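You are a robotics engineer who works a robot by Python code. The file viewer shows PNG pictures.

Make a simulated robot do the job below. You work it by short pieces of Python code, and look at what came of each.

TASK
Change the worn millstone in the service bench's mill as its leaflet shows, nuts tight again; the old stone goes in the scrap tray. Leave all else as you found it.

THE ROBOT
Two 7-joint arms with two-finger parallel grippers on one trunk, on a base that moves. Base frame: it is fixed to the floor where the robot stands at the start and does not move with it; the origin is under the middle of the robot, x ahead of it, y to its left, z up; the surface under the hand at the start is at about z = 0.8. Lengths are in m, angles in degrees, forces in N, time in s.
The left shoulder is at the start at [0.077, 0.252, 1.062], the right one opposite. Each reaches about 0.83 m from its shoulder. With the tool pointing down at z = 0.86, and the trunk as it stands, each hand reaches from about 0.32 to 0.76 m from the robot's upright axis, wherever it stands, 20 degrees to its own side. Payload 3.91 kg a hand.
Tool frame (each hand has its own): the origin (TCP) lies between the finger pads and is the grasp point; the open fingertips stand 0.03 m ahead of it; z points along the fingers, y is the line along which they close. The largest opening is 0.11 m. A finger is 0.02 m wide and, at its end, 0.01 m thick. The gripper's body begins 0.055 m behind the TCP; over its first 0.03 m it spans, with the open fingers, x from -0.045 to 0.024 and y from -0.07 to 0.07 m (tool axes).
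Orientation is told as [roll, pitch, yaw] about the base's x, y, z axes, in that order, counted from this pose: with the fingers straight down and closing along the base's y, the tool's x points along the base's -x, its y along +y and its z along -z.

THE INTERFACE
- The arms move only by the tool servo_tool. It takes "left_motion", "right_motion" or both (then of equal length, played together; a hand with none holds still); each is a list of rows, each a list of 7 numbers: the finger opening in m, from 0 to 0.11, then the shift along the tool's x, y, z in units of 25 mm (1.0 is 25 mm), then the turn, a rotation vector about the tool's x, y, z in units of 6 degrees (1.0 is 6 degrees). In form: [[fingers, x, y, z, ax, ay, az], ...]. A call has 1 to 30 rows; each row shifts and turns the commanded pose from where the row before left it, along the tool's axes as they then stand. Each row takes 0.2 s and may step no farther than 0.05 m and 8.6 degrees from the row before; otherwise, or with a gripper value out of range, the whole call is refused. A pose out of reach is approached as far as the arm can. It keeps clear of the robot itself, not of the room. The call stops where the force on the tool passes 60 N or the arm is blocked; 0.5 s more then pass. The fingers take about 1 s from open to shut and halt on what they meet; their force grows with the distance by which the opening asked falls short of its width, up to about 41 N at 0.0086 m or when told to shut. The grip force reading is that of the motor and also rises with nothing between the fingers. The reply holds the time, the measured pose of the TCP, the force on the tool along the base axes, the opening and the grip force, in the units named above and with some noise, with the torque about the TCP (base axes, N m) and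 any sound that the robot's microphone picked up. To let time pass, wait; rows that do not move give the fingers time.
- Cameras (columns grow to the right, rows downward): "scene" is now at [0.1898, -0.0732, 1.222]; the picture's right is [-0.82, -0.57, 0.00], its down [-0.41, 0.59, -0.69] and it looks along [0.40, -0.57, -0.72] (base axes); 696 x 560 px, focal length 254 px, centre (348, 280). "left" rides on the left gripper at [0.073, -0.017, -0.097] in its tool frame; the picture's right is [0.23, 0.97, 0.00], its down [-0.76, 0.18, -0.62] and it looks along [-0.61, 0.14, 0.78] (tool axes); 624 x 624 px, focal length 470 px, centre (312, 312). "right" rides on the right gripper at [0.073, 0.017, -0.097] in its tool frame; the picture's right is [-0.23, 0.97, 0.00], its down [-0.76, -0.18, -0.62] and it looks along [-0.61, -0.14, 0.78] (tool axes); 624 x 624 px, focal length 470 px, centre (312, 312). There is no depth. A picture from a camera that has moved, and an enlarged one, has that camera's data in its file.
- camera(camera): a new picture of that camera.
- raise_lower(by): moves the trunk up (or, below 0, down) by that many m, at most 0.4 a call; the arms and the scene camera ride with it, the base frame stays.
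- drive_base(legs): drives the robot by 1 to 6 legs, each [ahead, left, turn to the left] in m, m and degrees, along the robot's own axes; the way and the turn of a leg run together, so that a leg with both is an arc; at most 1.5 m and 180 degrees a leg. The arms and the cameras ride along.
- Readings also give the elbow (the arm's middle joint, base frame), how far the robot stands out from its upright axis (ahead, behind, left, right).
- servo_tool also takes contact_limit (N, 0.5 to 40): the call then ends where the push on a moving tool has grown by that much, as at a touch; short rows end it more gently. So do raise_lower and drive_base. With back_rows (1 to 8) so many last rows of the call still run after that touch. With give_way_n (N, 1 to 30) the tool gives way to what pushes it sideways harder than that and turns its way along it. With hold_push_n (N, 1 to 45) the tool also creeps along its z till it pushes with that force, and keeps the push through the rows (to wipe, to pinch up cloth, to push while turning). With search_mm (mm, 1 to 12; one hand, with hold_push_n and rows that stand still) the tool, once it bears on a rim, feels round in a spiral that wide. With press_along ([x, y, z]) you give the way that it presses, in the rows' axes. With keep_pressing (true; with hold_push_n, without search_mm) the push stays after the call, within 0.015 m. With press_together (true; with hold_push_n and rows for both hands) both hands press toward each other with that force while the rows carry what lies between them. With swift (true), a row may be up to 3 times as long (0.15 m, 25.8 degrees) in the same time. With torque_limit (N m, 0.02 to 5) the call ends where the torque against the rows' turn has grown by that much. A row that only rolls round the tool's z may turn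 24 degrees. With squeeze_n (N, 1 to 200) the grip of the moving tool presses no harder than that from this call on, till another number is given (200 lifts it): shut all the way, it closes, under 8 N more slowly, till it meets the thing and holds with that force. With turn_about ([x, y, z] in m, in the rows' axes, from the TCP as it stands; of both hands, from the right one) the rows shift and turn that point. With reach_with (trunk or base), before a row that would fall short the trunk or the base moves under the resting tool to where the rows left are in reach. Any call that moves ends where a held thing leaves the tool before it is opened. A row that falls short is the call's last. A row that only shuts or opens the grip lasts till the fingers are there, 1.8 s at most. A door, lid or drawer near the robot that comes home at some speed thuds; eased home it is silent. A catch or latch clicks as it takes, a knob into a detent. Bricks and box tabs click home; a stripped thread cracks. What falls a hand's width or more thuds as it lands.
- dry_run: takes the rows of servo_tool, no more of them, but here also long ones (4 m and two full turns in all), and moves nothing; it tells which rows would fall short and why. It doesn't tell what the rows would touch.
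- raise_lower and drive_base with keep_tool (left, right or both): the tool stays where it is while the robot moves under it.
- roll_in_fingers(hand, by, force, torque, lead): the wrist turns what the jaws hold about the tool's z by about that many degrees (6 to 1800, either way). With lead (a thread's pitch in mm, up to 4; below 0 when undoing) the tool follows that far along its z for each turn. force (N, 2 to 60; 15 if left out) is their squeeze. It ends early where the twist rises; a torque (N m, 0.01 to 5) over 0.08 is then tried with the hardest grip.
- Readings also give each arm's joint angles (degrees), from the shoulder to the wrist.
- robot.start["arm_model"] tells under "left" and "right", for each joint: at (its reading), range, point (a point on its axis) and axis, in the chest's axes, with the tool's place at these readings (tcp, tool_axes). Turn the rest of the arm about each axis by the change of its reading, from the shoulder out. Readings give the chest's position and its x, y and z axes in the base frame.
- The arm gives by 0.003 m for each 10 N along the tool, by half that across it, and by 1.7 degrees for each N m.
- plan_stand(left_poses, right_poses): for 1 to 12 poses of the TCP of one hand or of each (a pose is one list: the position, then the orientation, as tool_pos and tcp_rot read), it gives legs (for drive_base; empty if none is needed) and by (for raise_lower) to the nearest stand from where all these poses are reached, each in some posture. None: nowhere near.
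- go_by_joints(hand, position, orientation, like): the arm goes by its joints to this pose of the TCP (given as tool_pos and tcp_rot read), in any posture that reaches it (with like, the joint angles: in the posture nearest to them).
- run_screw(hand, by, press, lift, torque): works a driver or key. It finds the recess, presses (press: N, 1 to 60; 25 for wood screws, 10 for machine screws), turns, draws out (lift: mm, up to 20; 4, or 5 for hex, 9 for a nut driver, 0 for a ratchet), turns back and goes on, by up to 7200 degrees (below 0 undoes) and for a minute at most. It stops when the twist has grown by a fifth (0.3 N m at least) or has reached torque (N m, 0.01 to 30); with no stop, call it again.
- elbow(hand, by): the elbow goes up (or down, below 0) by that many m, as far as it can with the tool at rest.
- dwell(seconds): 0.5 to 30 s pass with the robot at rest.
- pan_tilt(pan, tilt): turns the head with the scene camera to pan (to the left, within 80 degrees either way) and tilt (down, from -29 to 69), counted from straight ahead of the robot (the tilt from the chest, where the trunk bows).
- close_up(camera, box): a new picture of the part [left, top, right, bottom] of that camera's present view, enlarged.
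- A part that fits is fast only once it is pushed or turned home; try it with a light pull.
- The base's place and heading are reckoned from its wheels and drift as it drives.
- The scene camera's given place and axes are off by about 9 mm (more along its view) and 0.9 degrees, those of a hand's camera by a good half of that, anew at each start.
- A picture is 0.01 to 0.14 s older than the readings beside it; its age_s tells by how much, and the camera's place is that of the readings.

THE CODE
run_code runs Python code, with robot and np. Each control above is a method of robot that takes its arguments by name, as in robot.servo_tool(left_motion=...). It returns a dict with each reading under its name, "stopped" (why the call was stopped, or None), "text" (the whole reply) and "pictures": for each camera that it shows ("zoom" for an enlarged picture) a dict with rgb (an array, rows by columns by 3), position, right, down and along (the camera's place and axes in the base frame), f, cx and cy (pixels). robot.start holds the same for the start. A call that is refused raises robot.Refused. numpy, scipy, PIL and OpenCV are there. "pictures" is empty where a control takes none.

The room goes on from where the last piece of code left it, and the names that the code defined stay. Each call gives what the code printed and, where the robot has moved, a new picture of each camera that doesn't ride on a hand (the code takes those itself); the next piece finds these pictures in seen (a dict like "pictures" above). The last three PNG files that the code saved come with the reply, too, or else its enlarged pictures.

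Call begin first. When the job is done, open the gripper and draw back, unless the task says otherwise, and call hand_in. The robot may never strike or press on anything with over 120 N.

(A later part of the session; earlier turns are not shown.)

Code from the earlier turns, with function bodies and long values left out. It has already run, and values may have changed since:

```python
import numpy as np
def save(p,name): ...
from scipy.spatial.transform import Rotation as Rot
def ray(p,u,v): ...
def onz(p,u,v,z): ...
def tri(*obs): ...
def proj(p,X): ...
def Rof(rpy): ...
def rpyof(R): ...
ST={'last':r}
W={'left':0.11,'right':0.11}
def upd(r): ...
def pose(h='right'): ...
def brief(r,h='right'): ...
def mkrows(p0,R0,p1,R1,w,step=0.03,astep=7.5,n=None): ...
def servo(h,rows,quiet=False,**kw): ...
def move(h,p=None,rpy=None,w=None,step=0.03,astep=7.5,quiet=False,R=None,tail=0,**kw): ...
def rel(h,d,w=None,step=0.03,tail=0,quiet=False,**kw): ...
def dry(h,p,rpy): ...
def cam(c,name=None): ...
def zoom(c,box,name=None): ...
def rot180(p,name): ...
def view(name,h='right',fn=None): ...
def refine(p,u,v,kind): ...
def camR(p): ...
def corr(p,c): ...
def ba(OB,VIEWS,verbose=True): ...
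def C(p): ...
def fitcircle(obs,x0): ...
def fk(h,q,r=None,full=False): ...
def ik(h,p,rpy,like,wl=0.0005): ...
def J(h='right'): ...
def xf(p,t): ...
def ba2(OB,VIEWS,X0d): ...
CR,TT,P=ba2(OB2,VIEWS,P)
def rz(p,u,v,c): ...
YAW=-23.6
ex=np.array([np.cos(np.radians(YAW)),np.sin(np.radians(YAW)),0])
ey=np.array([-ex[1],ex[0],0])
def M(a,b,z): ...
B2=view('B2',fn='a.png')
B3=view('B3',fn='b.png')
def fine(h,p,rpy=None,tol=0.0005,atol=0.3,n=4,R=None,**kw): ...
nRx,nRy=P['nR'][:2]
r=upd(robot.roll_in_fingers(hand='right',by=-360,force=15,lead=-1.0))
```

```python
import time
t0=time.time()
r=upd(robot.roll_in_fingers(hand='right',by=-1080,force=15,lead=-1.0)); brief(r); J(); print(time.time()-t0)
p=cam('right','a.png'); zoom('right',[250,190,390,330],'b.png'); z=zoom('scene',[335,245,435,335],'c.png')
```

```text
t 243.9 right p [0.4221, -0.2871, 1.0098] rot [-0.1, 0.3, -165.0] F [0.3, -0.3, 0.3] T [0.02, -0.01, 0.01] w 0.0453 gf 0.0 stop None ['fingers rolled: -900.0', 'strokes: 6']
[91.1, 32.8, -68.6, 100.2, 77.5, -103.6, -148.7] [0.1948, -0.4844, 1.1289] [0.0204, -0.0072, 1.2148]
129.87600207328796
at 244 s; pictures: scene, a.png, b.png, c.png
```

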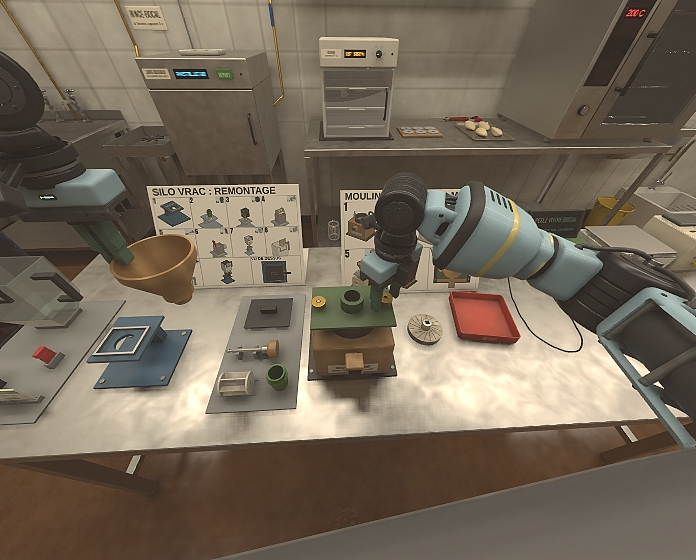

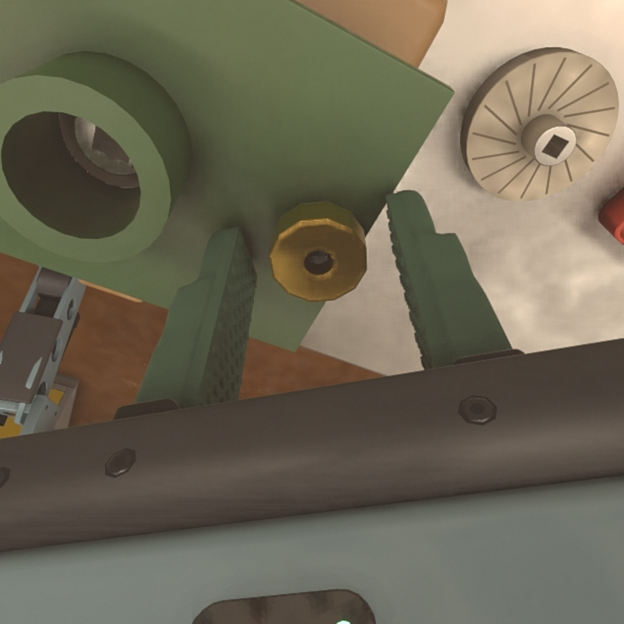

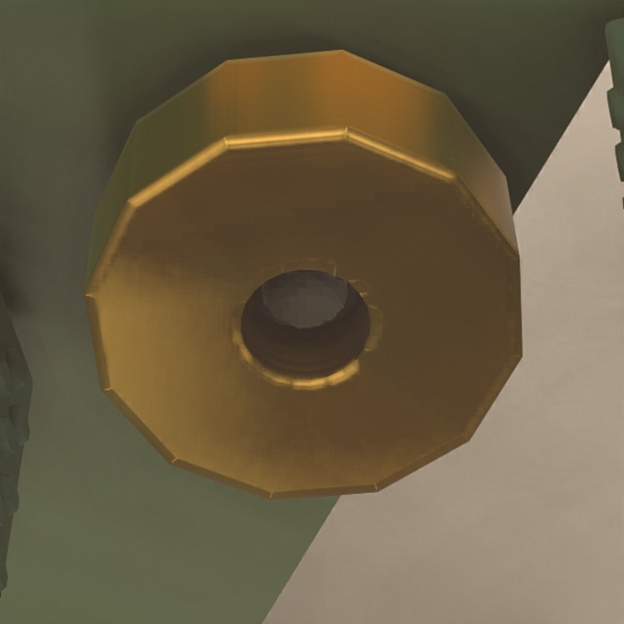

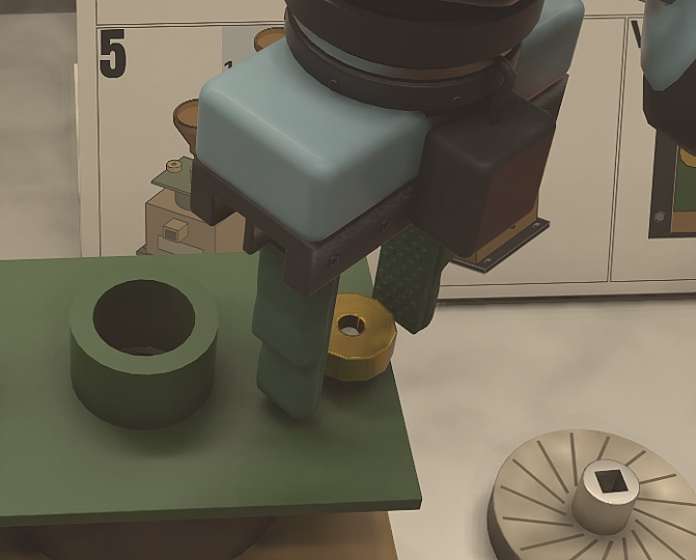

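```python
turnsR=3.6
fine('right',[nRx,nRy,1.010],[0,0,-165])
r=upd(robot.roll_in_fingers(hand='right',by=-900,force=15,lead=-1.25)); brief(r); J()
p=cam('right','a.png'); zoom('right',[250,190,390,330],'b.png'); z=zoom('scene',[335,245,435,335],'c.png')
```

```text
fine 3 err mm [0.9 1.  2.2] rot [0.0, -0.4, -164.9] F [-8.1, -2.2, -9.5]
t 277.0 right p [0.4218, -0.2878, 1.0147] rot [0.3, 0.5, -164.6] F [0.2, 0.0, 0.1] T [-0.02, -0.03, -0.01] w 0.0289 gf 12.7 stop it has come off its thread and is still held ['fingers rolled: -360.0', 'strokes: 3', 'stopped: it has come off its thread and is still held']
[94.8, 33.5, -72.8, 100.4, 80.0, -101.2, -148.1] [0.1946, -0.4881, 1.1479] [0.0199, -0.0056, 1.2146]
at 277 s; pictures: scene, a.png, b.png, c.png
```

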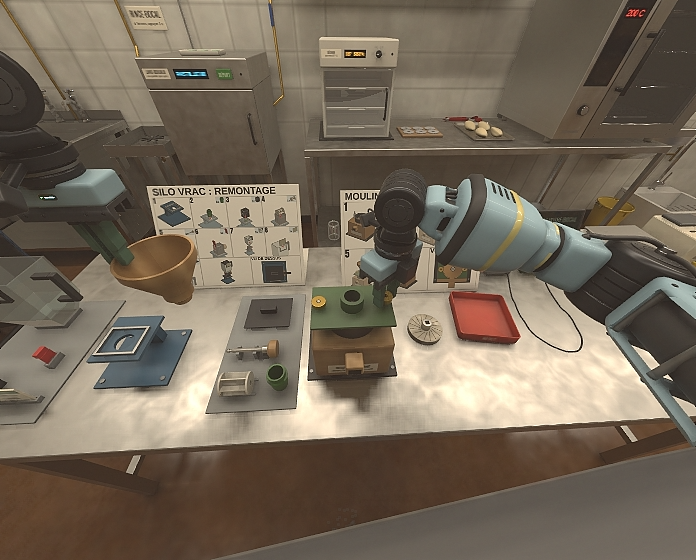

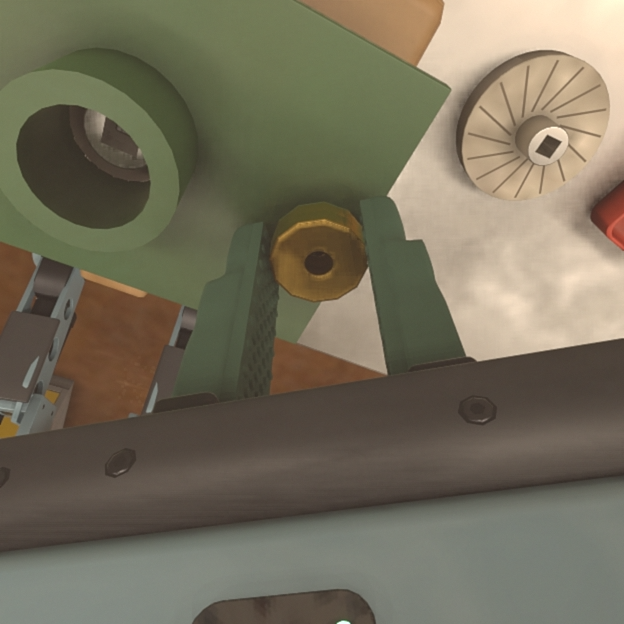

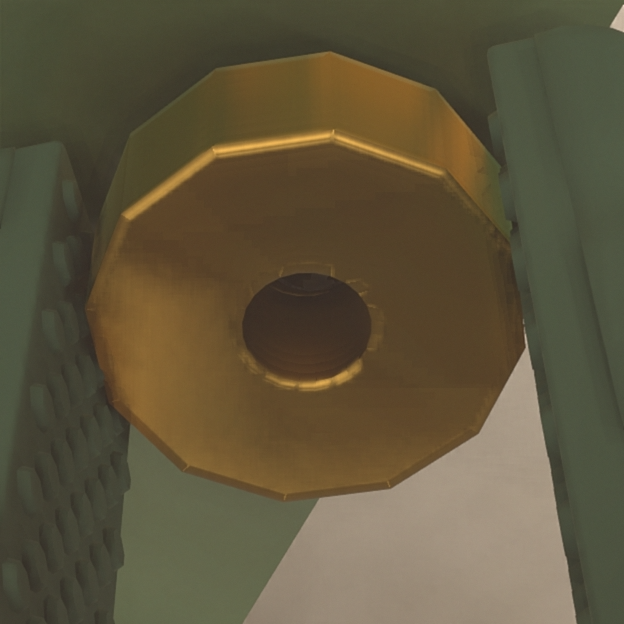

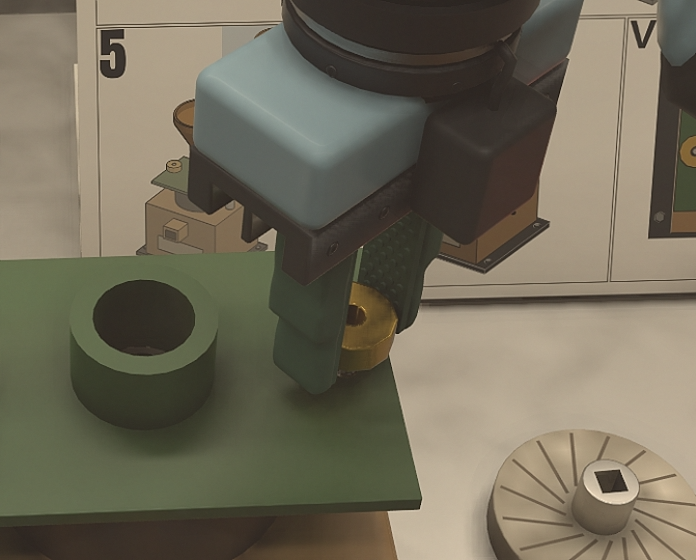

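```python
def roll(h='right',**kw):
    r=upd(robot.roll_in_fingers(hand=h,**kw)); brief(r,h)
    W[h]=0.0 if r[h+'_gripper_force']>4 else float(r[h+'_width'])
    return r
W['right']=0.0
print(pose())
rel('right',[0,0,0.018],step=0.003,tail=2,contact_limit=6,squeeze_n=20)
z=zoom('scene',[335,245,435,335],'a.png')
rel('right',[0,0,0.03],step=0.01)
move('right',rpy=[0,0,90]); move('right',rpy=[0,0,YAW]); J()
move('right',M(-0.04,-0.11,1.06),[0,0,YAW],tail=1)
p=cam('right','b.png'); z=zoom('scene',[335,245,435,335],'c.png')
```

```text
(array([ 0.4218, -0.2878,  1.0147]), array([[ 0.9641,  0.2655,  0.0098],
       [ 0.2655, -0.9641, -0.0027],
       [ 0.0087,  0.0052, -0.9999]]))
t 279.0 right p [0.4224, -0.2876, 1.0333] rot [0.3, 0.5, -164.6] F [0.5, 0.3, 0.3] T [0.0, 0.0, -0.01] w 0.0287 gf 19.4 stop None ["right joints allow a turn about the tool's z of: [320.0, -20.0]"]
t 280.3 right p [0.423, -0.2881, 1.0626] rot [0.3, 0.5, -164.6] F [-0.3, -0.3, -0.6] T [0.01, 0.0, 0.01] w 0.0287 gf 19.7 stop None ["right joints allow a turn about the tool's z of: [320.0, -20.0]"]
t 283.7 right p [0.422, -0.2873, 1.0626] rot [-0.1, 0.1, 90.0] F [-0.2, 0.5, -0.5] T [-0.01, -0.01, -0.02] w 0.0287 gf 18.8 stop None ["right joints allow a turn about the tool's z of: [210.0, -130.0]"]
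t 287.4 right p [0.4224, -0.2884, 1.0632] rot [-0.1, 0.3, -23.6] F [0.6, -0.2, -0.6] T [-0.01, -0.01, -0.01] w 0.0286 gf 19.4 stop None ["right joints allow a turn about the tool's z of: [100.0, -240.0]"]
[103.5, 33.8, -75.5, 99.4, 88.0, -102.4, 71.6] [0.199, -0.4942, 1.1904] [0.0211, -0.0058, 1.2133]
t 288.4 right p [0.3663, -0.3098, 1.06] rot [-0.1, 0.0, -23.5] F [1.2, -0.4, -0.7] T [0.02, 0.02, 0.02] w 0.0286 gf 19.1 stop None ["right joints allow a turn about the tool's z of: [90.0, -240.0]"]
at 288 s; pictures: scene, a.png, b.png, c.png
```

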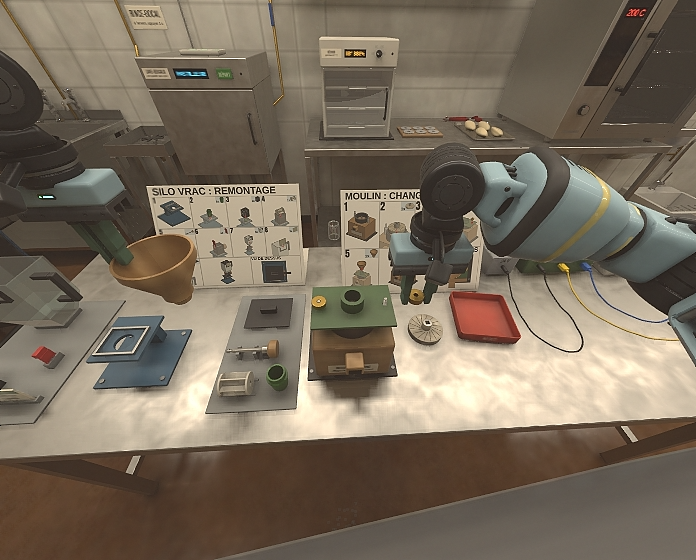

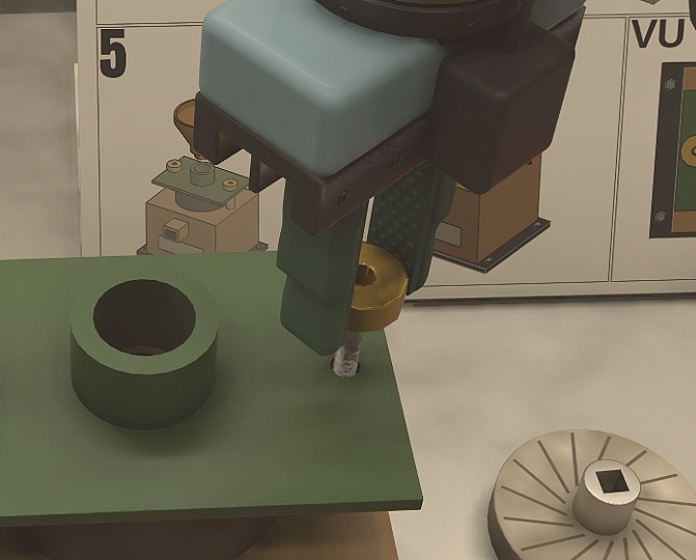

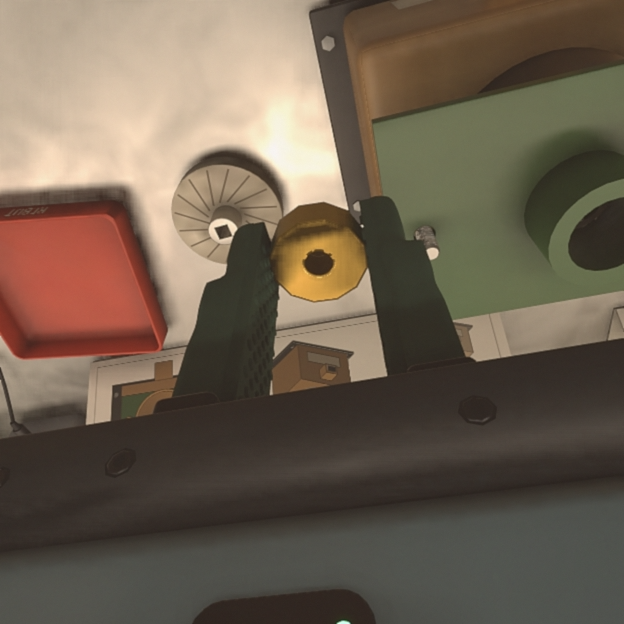

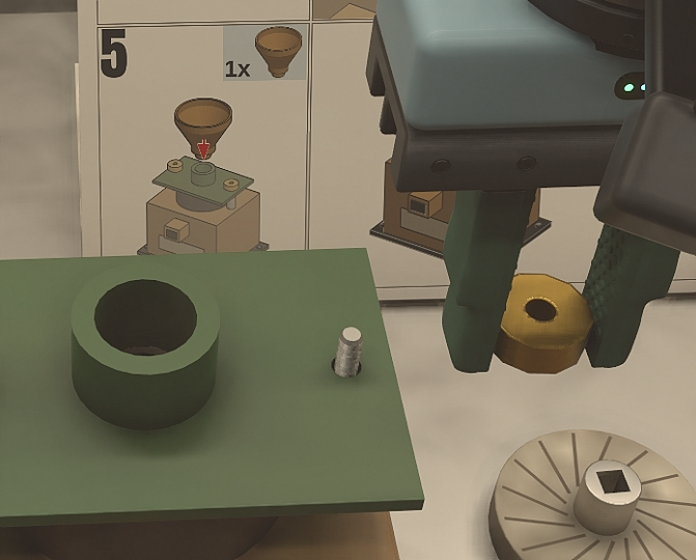

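```python
N1=M(-0.11,-0.24,0)
move('right',N1+[0,0,1.04],[0,0,YAW])
move('right',N1+[0,0,0.85],[0,0,YAW],step=0.025,tail=1); J()
fine('right',N1+[0,0,0.847],[0,0,YAW],tol=0.001)
rel('right',[0,0,-0.022],step=0.0015,contact_limit=2.5)
r=upd(robot.dwell(seconds=0.6)); brief(r)
cam('right','a.png')
```

```text
t 289.8 right p [0.2501, -0.3996, 1.0393] rot [0.1, -0.1, -23.8] F [-0.4, -0.1, -0.5] T [-0.04, 0.02, 0.0] w 0.0286 gf 19.5 stop None ["right joints allow a turn about the tool's z of: [100.0, -230.0]"]
t 291.7 right p [0.2524, -0.4024, 0.849] rot [0.0, 0.0, -23.4] F [-0.1, 0.1, -0.2] T [0.02, 0.03, -0.01] w 0.0286 gf 19.2 stop None ["right joints allow a turn about the tool's z of: [110.0, -240.0]"]
[75.5, 66.4, -84.7, 121.3, 65.7, -76.0, 63.8] [0.008, -0.5725, 1.126] [0.0198, -0.0058, 1.2154]
fine 2 err mm [-0.   0.8  0.3] rot [0.1, 0.0, -23.4] F [-0.3, -0.2, -1.0]
t 296.3 right p [0.2515, -0.4019, 0.8302] rot [0.0, 0.0, -23.4] F [0.6, 0.0, -0.6] T [0.0, -0.02, 0.02] w 0.0286 gf 19.8 stop stopped in row 13 (right hand): the force on the tool changed by as much as was asked; the commanded pose now lies on the row's line, as far along as the tool got ["right joints allow a turn about the tool's z of: [110.0, -240.0]", "stopped in row 13 (right hand): the force on the tool changed by as much as was asked; the commanded pose now lies on the row's line, as far along as the tool got"]
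t 296.9 right p [0.2515, -0.4019, 0.8302] rot [0.1, 0.0, -23.4] F [-1.2, 0.1, 0.2] T [-0.02, -0.02, -0.01] w 0.0286 gf 19.7 stop None []
at 297 s; pictures: scene, a.png
```

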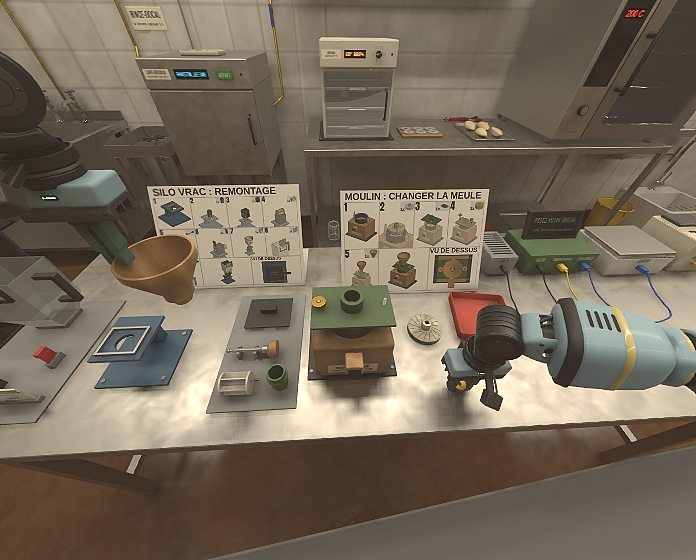

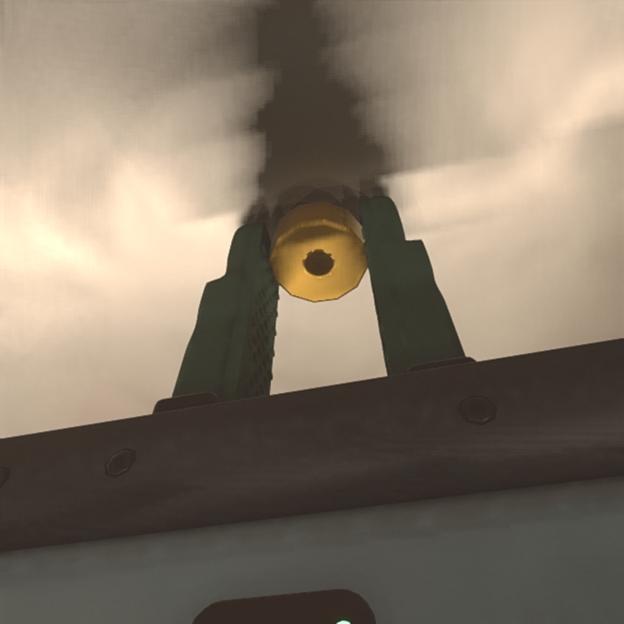

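```python
rel('right',[0,0,-0.0007],tail=3)
N1P=pose()[0].copy()
servo('right',[[0.032,0,0,0,0,0,0]]*2+[[0.045,0,0,0,0,0,0]]*2)
rel('right',[0,0,0.04],step=0.01); cam('right','a.png')
move('right',N1+[0,0,1.06],[0,0,YAW])
nLx,nLy=P['nL'][:2]
move('right',[nLx,nLy,1.06],[0,0,YAW]); J()
move('right',[nLx,nLy,1.03],[0,0,YAW],step=0.01,tail=1)
fine('right',[nLx,nLy,1.03],[0,0,YAW])
B4=view('B4',fn='b.png'); print(proj(C(B4),P['nL']))
```

```text
t 297.8 right p [0.2515, -0.4019, 0.8302] rot [0.1, 0.0, -23.4] F [-0.6, -0.2, 0.2] T [0.02, 0.0, -0.02] w 0.0286 gf 19.5 stop None ["right joints allow a turn about the tool's z of: [110.0, -240.0]"]
t 299.0 right p [0.2518, -0.402, 0.8304] rot [0.0, 0.0, -23.4] F [0.2, 0.5, 0.1] T [0.04, 0.01, 0.0] w 0.0447 gf 0.1 stop None ["right joints allow a turn about the tool's z of: [110.0, -240.0]"]
t 300.4 right p [0.2508, -0.402, 0.8692] rot [0.1, 0.0, -23.4] F [-0.3, -1.1, 0.3] T [0.0, 0.02, 0.0] w 0.0447 gf 0.1 stop None ["right joints allow a turn about the tool's z of: [110.0, -240.0]"]
t 302.2 right p [0.252, -0.4016, 1.0612] rot [-0.1, -0.2, -24.0] F [0.1, -0.1, 0.2] T [-0.01, 0.0, -0.01] w 0.0447 gf 0.1 stop None ["right joints allow a turn about the tool's z of: [100.0, -230.0]"]
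t 304.9 right p [0.4726, -0.1625, 1.0611] rot [0.0, 0.1, -23.4] F [-0.1, 1.0, 0.0] T [-0.02, -0.04, -0.01] w 0.0447 gf 0.1 stop None ["right joints allow a turn about the tool's z of: [90.0, -240.0]"]
[105.9, 12.4, -79.3, 83.6, 86.5, -99.9, 77.3] [0.271, -0.3901, 1.1995] [0.0207, -0.0059, 1.2149]
t 306.2 right p [0.4768, -0.1629, 1.0287] rot [0.3, 0.1, -23.5] F [0.1, -0.4, 0.1] T [0.01, 0.03, 0.02] w 0.0447 gf 0.1 stop None ["right joints allow a turn about the tool's z of: [100.0, -240.0]"]
fine 3 err mm [ 1.   1.6 -1.8] rot [-0.1, 0.1, -23.7] F [0.3, 0.6, 0.0]
[323.4225 220.59  ]
at 310 s; pictures: scene, a.png, b.png
```

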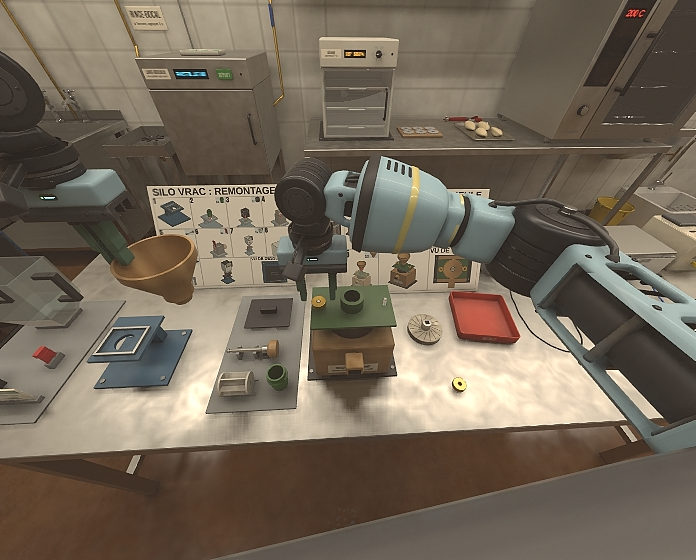

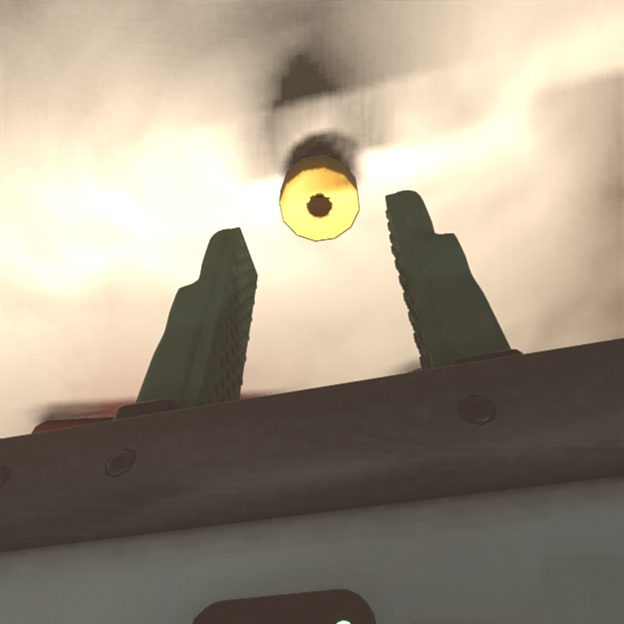

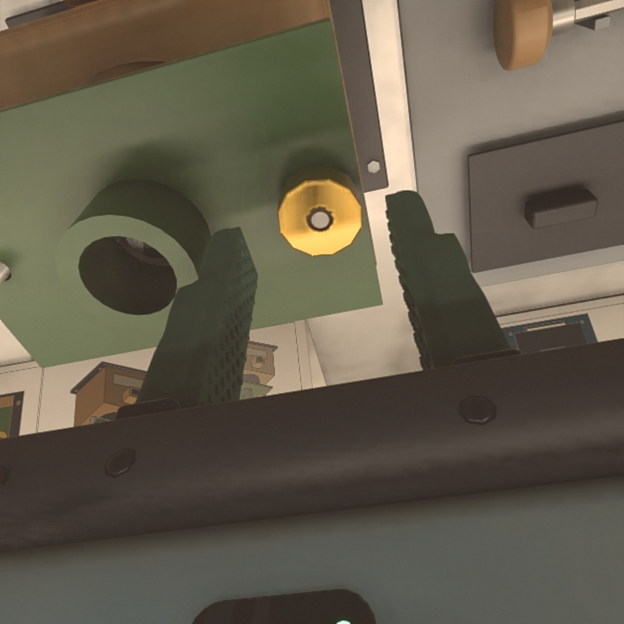

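```python
uv=refine(B4,320,219.5,'n')[0]; a=onz(C(B4),*uv,0.9875)
uv2=refine(B2,472.5,205,'n')[0]; b=onz(C(B2),*uv2,0.9875)
uv3=refine(B2,203.5,261,'n')[0]; c=onz(C(B2),*uv3,0.9875)
uv4=refine(B3,318,206.5,'n')[0]; d=onz(C(B3),*uv4,0.9875)
print(a,b,P['nL'],c,d,P['nR'])
nLx,nLy=((a+b)/2)[:2]
move('right',[nLx,nLy,1.0055],[0,0,YAW],step=0.004,contact_limit=5,tail=2)
cam('right','a.png')
servo('right',[[0.0,0,0,0,0,0,0]]*4,squeeze_n=15)
r=upd(robot.dwell(seconds=0.6)); brief(r)
cam('right','b.png')
```

```text
[ 0.4741 -0.1638  0.9875] [ 0.4749 -0.1637  0.9875] [ 0.4753 -0.1633  0.9867] [ 0.4206 -0.2887  0.9875] [ 0.4213 -0.2884  0.9875] [ 0.4208 -0.2881  0.9877]
t 311.6 right p [0.4765, -0.1631, 1.0037] rot [-0.1, 0.1, -23.7] F [0.0, 1.0, 0.0] T [0.0, -0.02, 0.01] w 0.0447 gf 0.0 stop None ["right joints allow a turn about the tool's z of: [100.0, -240.0]"]
t 313.8 right p [0.4759, -0.1632, 1.004] rot [-0.3, 0.0, -23.8] F [-1.8, -2.9, -0.5] T [0.05, 0.02, 0.02] w 0.0292 gf 11.8 stop None ["right joints allow a turn about the tool's z of: [100.0, -240.0]"]
t 314.4 right p [0.4759, -0.1632, 1.004] rot [-0.3, 0.0, -23.8] F [-1.5, -1.8, 1.0] T [0.02, 0.01, 0.01] w 0.0292 gf 12.6 stop None []
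at 314 s; pictures: scene, a.png, b.png
```

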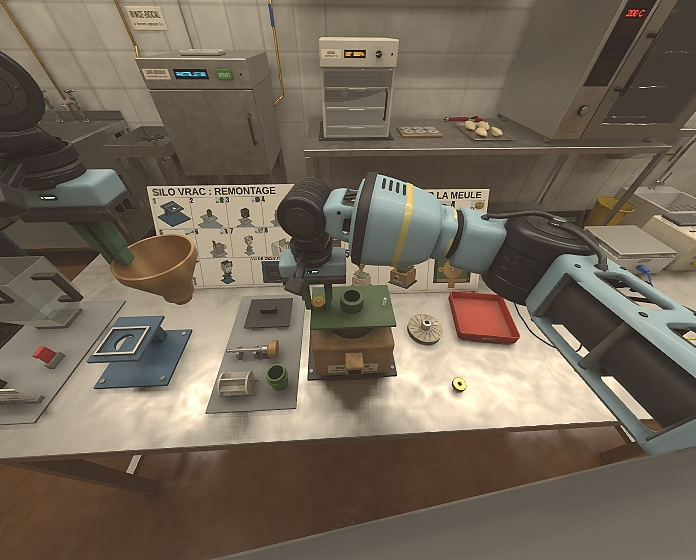

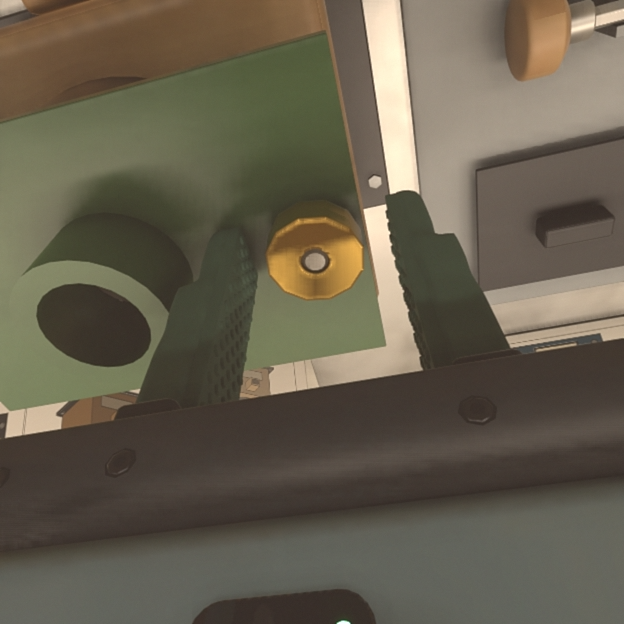

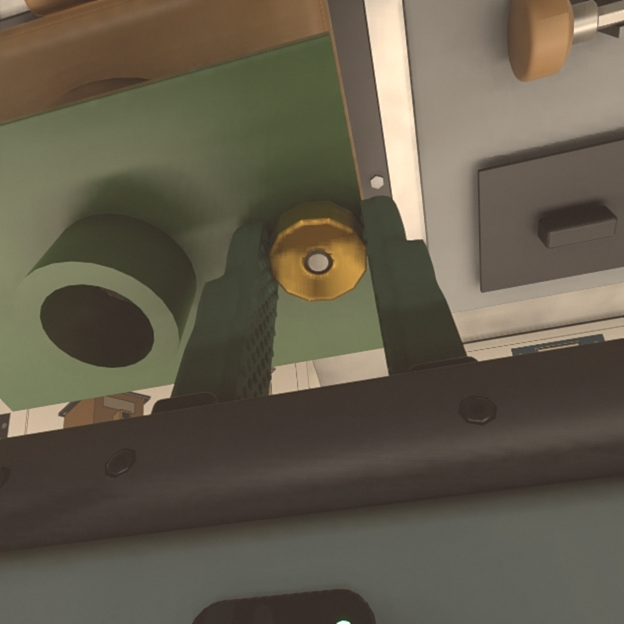

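```python
rel('right',-0.0009*ey-0.0005*ex,tail=4,squeeze_n=200)
def heard(r): return [l for l in r['text'].split('\n') if 'heard' in l]
for i in range(8):
    r=servo('right',[[0,0,0,0,0,0,0.8/6]]+[[0,0,0,0,0,0,0]]*4,quiet=True)
    print(r['right_tcp_rot'],r['right_force'],r['right_ft_torque'],r['right_width'],r['stopped'],heard(r))
    if abs(r['right_ft_torque'][2])>0.18: break
print('back')
for i in range(8):
    r=servo('right',[[0,0,0,0,0,0,-1.5/6]]+[[0,0,0,0,0,0,0]]*4,quiet=True)
    print(r['right_tcp_rot'],r['right_force'],r['right_ft_torque'],r['right_width'],r['stopped'],heard(r))
```

```text
t 315.5 right p [0.4759, -0.1633, 1.004] rot [-0.2, 0.0, -23.8] F [2.4, -0.7, 0.2] T [-0.03, 0.02, 0.0] w 0.0285 gf 39.1 stop None ["right joints allow a turn about the tool's z of: [100.0, -240.0]"]
[-0.1, -0.1, -24.3] [2.2, -1.3, 0.0] [0.0, 0.0, 0.07] 0.0285 None []
[-0.3, -0.2, -25.2] [3.9, -1.5, -0.2] [-0.01, 0.0, 0.05] 0.0285 None []
[-0.3, -0.3, -26.0] [3.2, -1.1, -0.5] [0.01, 0.0, 0.07] 0.0285 None []
[-0.3, -0.2, -26.6] [1.0, -0.5, 0.2] [-0.03, -0.01, 0.06] 0.0285 None []
[-0.3, -0.2, -27.5] [3.3, -1.1, 0.0] [0.02, -0.05, 0.07] 0.0285 None []
[-0.1, 0.1, -28.5] [0.8, 0.0, 0.0] [0.03, 0.03, 0.05] 0.0285 None []
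[-0.1, 0.1, -29.1] [-0.8, -0.2, -0.6] [0.01, 0.0, 0.03] 0.0285 None []
[-0.3, 0.1, -29.9] [-1.2, 0.0, -2.8] [-0.03, 0.04, 0.06] 0.0285 None []
back
[-0.2, 0.2, -28.6] [-1.5, 0.3, -3.4] [-0.01, -0.02, -0.06] 0.0285 None []
[-0.3, 0.1, -27.1] [-1.1, -0.3, -3.1] [-0.02, 0.01, -0.04] 0.0285 None []
[-0.2, 0.2, -25.7] [-0.5, -0.1, -0.4] [-0.01, -0.04, -0.04] 0.0285 None []
[-0.2, 0.1, -24.3] [-0.1, 0.4, 0.3] [-0.03, -0.02, -0.05] 0.0285 None []
[-0.2, 0.0, -22.7] [-0.6, 0.6, -0.5] [0.02, -0.02, -0.03] 0.0285 None []
[-0.2, 0.3, -21.1] [-0.4, 0.5, 0.5] [0.01, -0.01, -0.05] 0.0285 None []
[-0.2, 0.2, -19.7] [-0.5, -0.8, -0.8] [0.03, 0.0, -0.03] 0.0285 None []
[-0.2, 0.2, -18.2] [-1.1, 0.5, -3.4] [0.01, -0.04, 0.0] 0.0285 None []
at 334 s; pictures: scene
```

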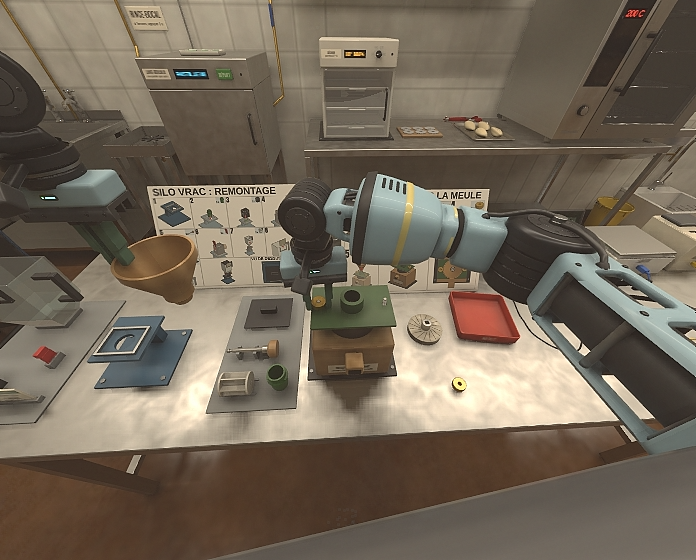

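```python
move('left',M(-0.03,0.40,1.15),[0,0,YAW],step=0.015,tail=1)
r=roll(by=-900,force=15,lead=-1.25); J()
p=cam('right','a.png'); z=zoom('scene',[285,245,385,335],'c.png')
```

```text
t 334.5 left p [0.5822, 0.1553, 1.1496] rot [0.1, 0.0, -23.7] F [-0.3, 0.1, -0.6] T [0.02, -0.05, -0.06] w 0.0055 gf 40.8 stop None ["left joints allow a turn about the tool's z of: [200.0, -140.0]"]
t 398.0 right p [0.4763, -0.1641, 1.0066] rot [0.2, -0.1, 162.5] F [-1.2, 0.0, 0.1] T [-0.02, 0.02, -0.01] w 0.0451 gf 0.1 stop None ['fingers rolled: -900.0', 'strokes: 6']
[92.3, 10.3, -69.6, 83.2, 71.7, -105.0, -111.8] [0.265, -0.3785, 1.13] [0.0203, -0.0073, 1.2151]
at 398 s; pictures: scene, a.png, c.png
```

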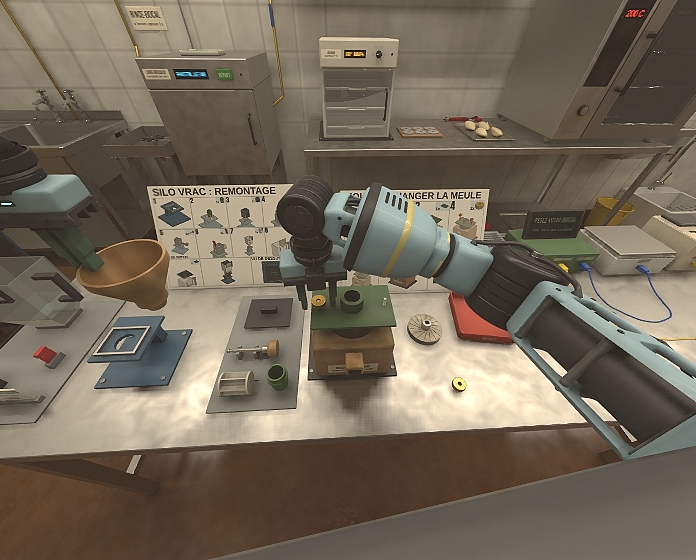

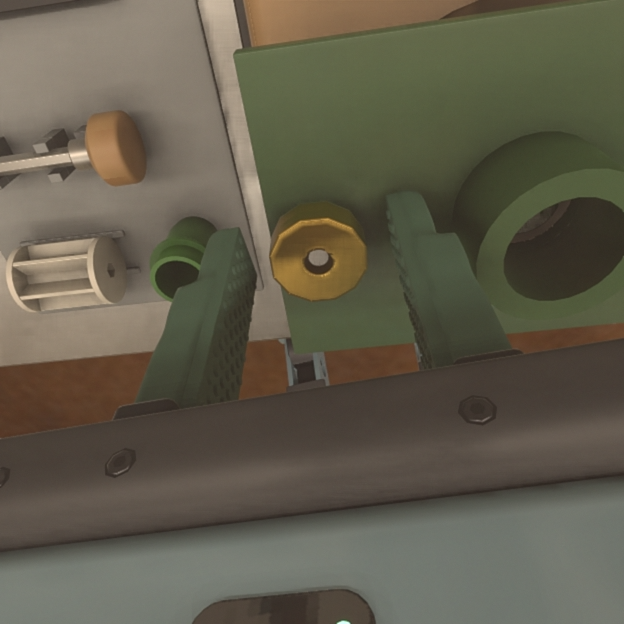

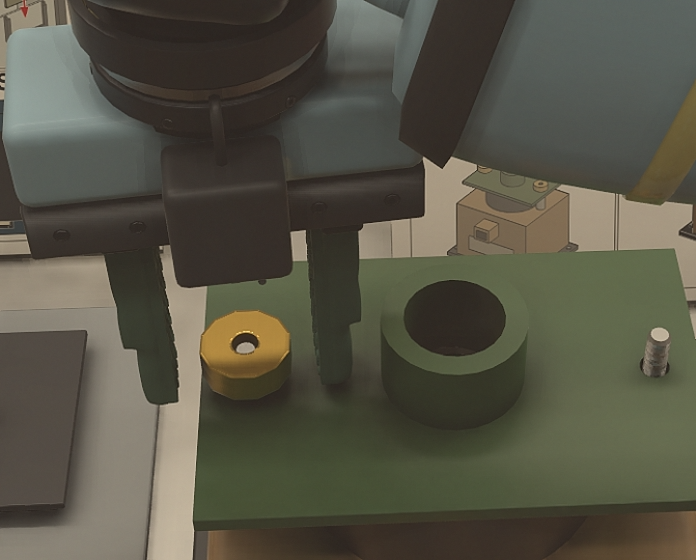

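```python
r=roll(by=-900,force=15,lead=-1.25); J()
p=cam('right','a.png'); z=zoom('scene',[285,245,385,335],'c.png')
```

```text
t 464.4 right p [0.4753, -0.1638, 1.0147] rot [-0.3, 0.9, 71.6] F [-0.2, 0.3, -0.8] T [-0.02, 0.02, 0.04] w 0.0294 gf 12.2 stop it has come off its thread and is still held ['fingers rolled: -689.0', 'strokes: 6', 'stopped: it has come off its thread and is still held']
[92.3, 9.8, -68.7, 83.1, 71.2, -106.5, -20.8] [0.2668, -0.3744, 1.1291] [0.0202, -0.0073, 1.2155]
at 464 s; pictures: scene, a.png, c.png
```

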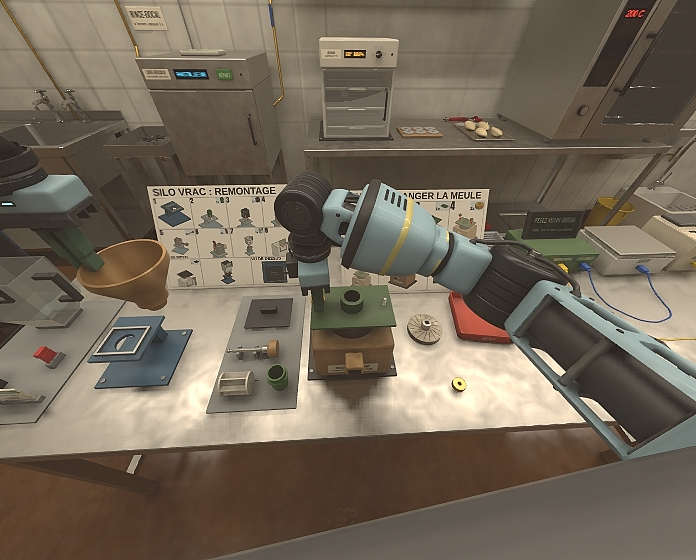

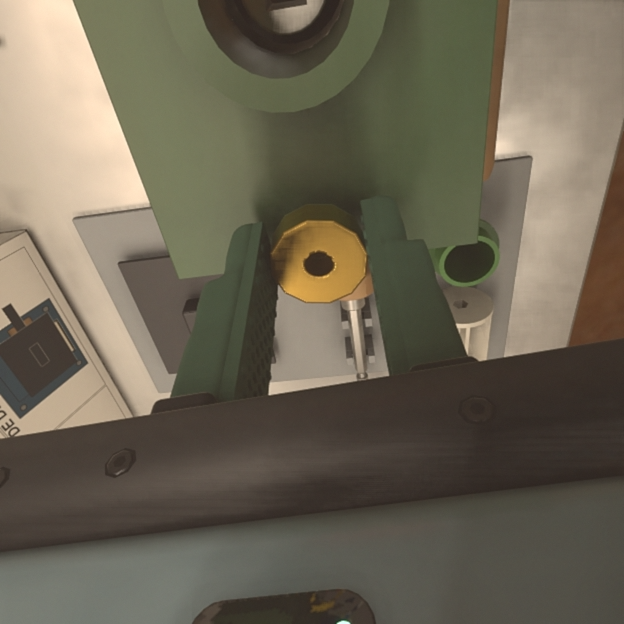

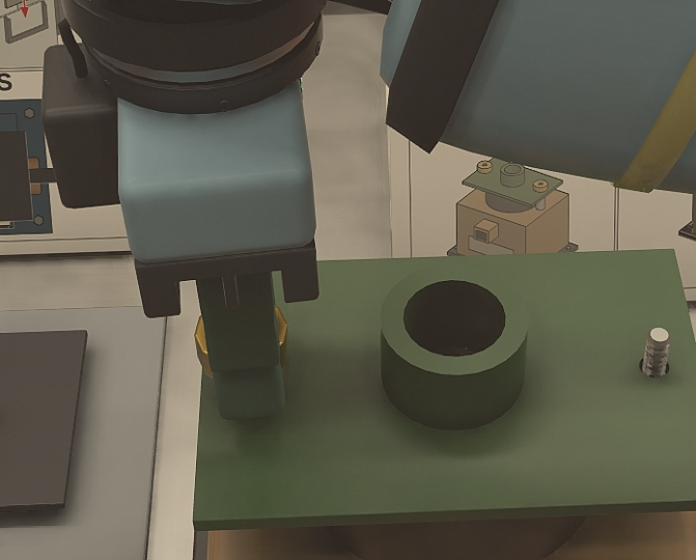

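```python
r=rel('right',[0,0,0.018],step=0.003,tail=2,contact_limit=6,squeeze_n=20)
if not r['stopped']:
    rel('right',[0,0,0.03],step=0.01)
    move('right',rpy=[0,0,YAW]); J()
    N2=M(-0.11,-0.175,0)
    move('right',N2+[0,0,1.06],[0,0,YAW])
    move('right',N2+[0,0,0.847],[0,0,YAW],step=0.025,tail=2); J()
    rel('right',[0,0,-0.022],step=0.0015,contact_limit=2.5)
    r=upd(robot.dwell(seconds=0.6)); brief(r)
    cam('right','a.png')
```

```text
t 466.3 right p [0.4755, -0.1631, 1.0307] rot [-0.3, 0.9, 71.6] F [-0.2, 0.3, -0.7] T [0.01, 0.0, 0.0] w 0.0294 gf 19.2 stop None ["right joints allow a turn about the tool's z of: [190.0, -150.0]"]
t 467.6 right p [0.4754, -0.1645, 1.0628] rot [-0.2, 0.9, 71.6] F [-0.6, -0.4, -0.3] T [0.02, -0.03, 0.0] w 0.0294 gf 19.1 stop None ["right joints allow a turn about the tool's z of: [190.0, -150.0]"]
t 470.5 right p [0.4752, -0.164, 1.0624] rot [0.2, 0.3, -23.5] F [0.6, -0.6, -1.1] T [0.03, -0.01, 0.01] w 0.0294 gf 19.6 stop None ["right joints allow a turn about the tool's z of: [90.0, -240.0]"]
[105.2, 12.0, -78.0, 82.8, 85.7, -100.9, 76.8] [0.2708, -0.3873, 1.1954] [0.0204, -0.0064, 1.2156]
t 472.7 right p [0.2773, -0.3418, 1.0598] rot [-0.2, -0.1, -23.5] F [0.2, 0.7, -0.5] T [0.03, 0.03, -0.01] w 0.0294 gf 19.2 stop None ["right joints allow a turn about the tool's z of: [90.0, -250.0]"]
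t 475.2 right p [0.2788, -0.3424, 0.8485] rot [-0.3, -0.1, -23.5] F [0.1, 0.2, -0.7] T [-0.03, -0.02, 0.04] w 0.0294 gf 19.7 stop None ["right joints allow a turn about the tool's z of: [100.0, -250.0]"]
[80.9, 56.1, -90.4, 121.1, 64.5, -78.7, 74.2] [0.0688, -0.5554, 1.1136] [0.0191, -0.0062, 1.2147]
t 478.3 right p [0.2775, -0.3407, 0.8315] rot [-0.3, 0.0, -23.5] F [-0.2, -0.5, 0.1] T [0.01, 0.01, 0.0] w 0.0294 gf 19.8 stop stopped in row 13 (right hand): the force on the tool changed by as much as was asked; the commanded pose now lies on the row's line, as far along as the tool got ["right joints allow a turn about the tool's z of: [100.0, -260.0]", "stopped in row 13 (right hand): the force on the tool changed by as much as was asked; the commanded pose now lies on the row's line, as far along as the tool got"]
t 478.9 right p [0.278, -0.342, 0.8314] rot [-0.3, -0.1, -23.5] F [-0.2, 0.2, 0.1] T [0.01, -0.02, -0.05] w 0.0294 gf 19.8 stop None []
at 479 s; pictures: scene, a.png
```

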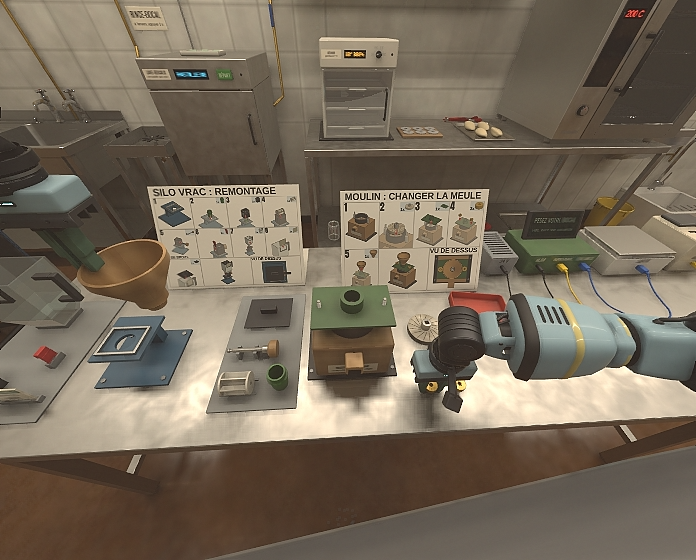

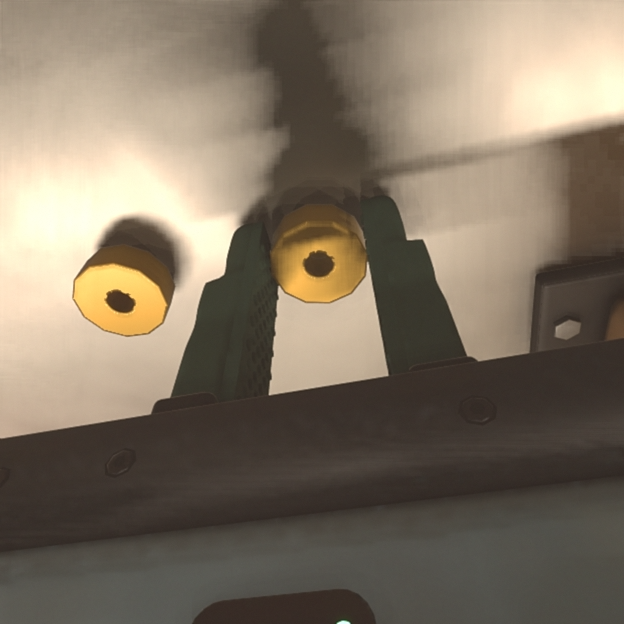

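```python
rel('right',[0,0,-0.0018],step=0.001,tail=3)
N2P=pose()[0].copy()
servo('right',[[0.033,0,0,0,0,0,0]]*2+[[0.045,0,0,0,0,0,0]]*2)
rel('right',[0,0,0.04],step=0.01); cam('right','a.png')
move('right',N2+[0,0,1.06],[0,0,YAW])
P['nL']=np.array([0.4750,-0.1636,0.9875]); P['nR']=np.array([0.4209,-0.2884,0.9875])
MC=((P['nL']+P['nR'])/2)[:2]; d=P['nL']-P['nR']; print(MC,np.degrees(np.arctan2(d[1],d[0]))-90,np.linalg.norm(d))
move('right',M(-0.02,0,1.07),[0,0,YAW],tail=1,w=0.11)
B5=view('B5',fn='b.png'); print(proj(C(B5),P['nL']),proj(C(B5),P['nR']),proj(C(B5),M(0,0,0.996)))
move('right',M(0,0,1.04),[0,0,YAW],w=0.064,tail=2,step=0.01)
B6=view('B6',fn='c.png')
```

```text
t 480.0 right p [0.278, -0.342, 0.8314] rot [-0.3, 0.0, -23.5] F [0.0, -0.7, 3.0] T [0.02, 0.03, 0.02] w 0.0294 gf 19.3 stop None ["right joints allow a turn about the tool's z of: [100.0, -260.0]"]
t 481.2 right p [0.2771, -0.3432, 0.83] rot [-0.1, -0.1, -23.8] F [-1.1, -2.4, 3.5] T [0.06, 0.01, 0.03] w 0.0449 gf 0.0 stop None ["right joints allow a turn about the tool's z of: [100.0, -260.0]"]
t 482.7 right p [0.2774, -0.3417, 0.8695] rot [-0.1, -0.1, -23.9] F [-0.4, 0.6, 0.0] T [-0.01, 0.03, 0.0] w 0.0454 gf 0.2 stop None ["right joints allow a turn about the tool's z of: [100.0, -250.0]"]
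t 484.5 right p [0.278, -0.3424, 1.0599] rot [-0.1, -0.1, -23.4] F [0.4, 0.3, -0.2] T [0.0, -0.01, -0.03] w 0.0454 gf 0.2 stop None ["right joints allow a turn about the tool's z of: [90.0, -250.0]"]
[ 0.4479 -0.226 ] -23.436422772431072 0.1360215056525989
t 486.5 right p [0.4294, -0.2173, 1.07] rot [-0.3, 0.1, -23.5] F [-0.7, -0.6, 0.3] T [0.0, 0.01, 0.03] w 0.1094 gf 0.2 stop None ["right joints allow a turn about the tool's z of: [90.0, -250.0]"]
[485.1685 191.1086] [181.3558 254.2772] [326.6652 233.7269]
t 488.7 right p [0.4477, -0.2271, 1.0404] rot [0.1, 0.3, -23.8] F [-0.7, 1.3, 0.5] T [0.03, 0.0, -0.04] w 0.0693 gf 0.0 stop None ["right joints allow a turn about the tool's z of: [100.0, -240.0]"]
at 489 s; pictures: scene, a.png, b.png, c.png
```

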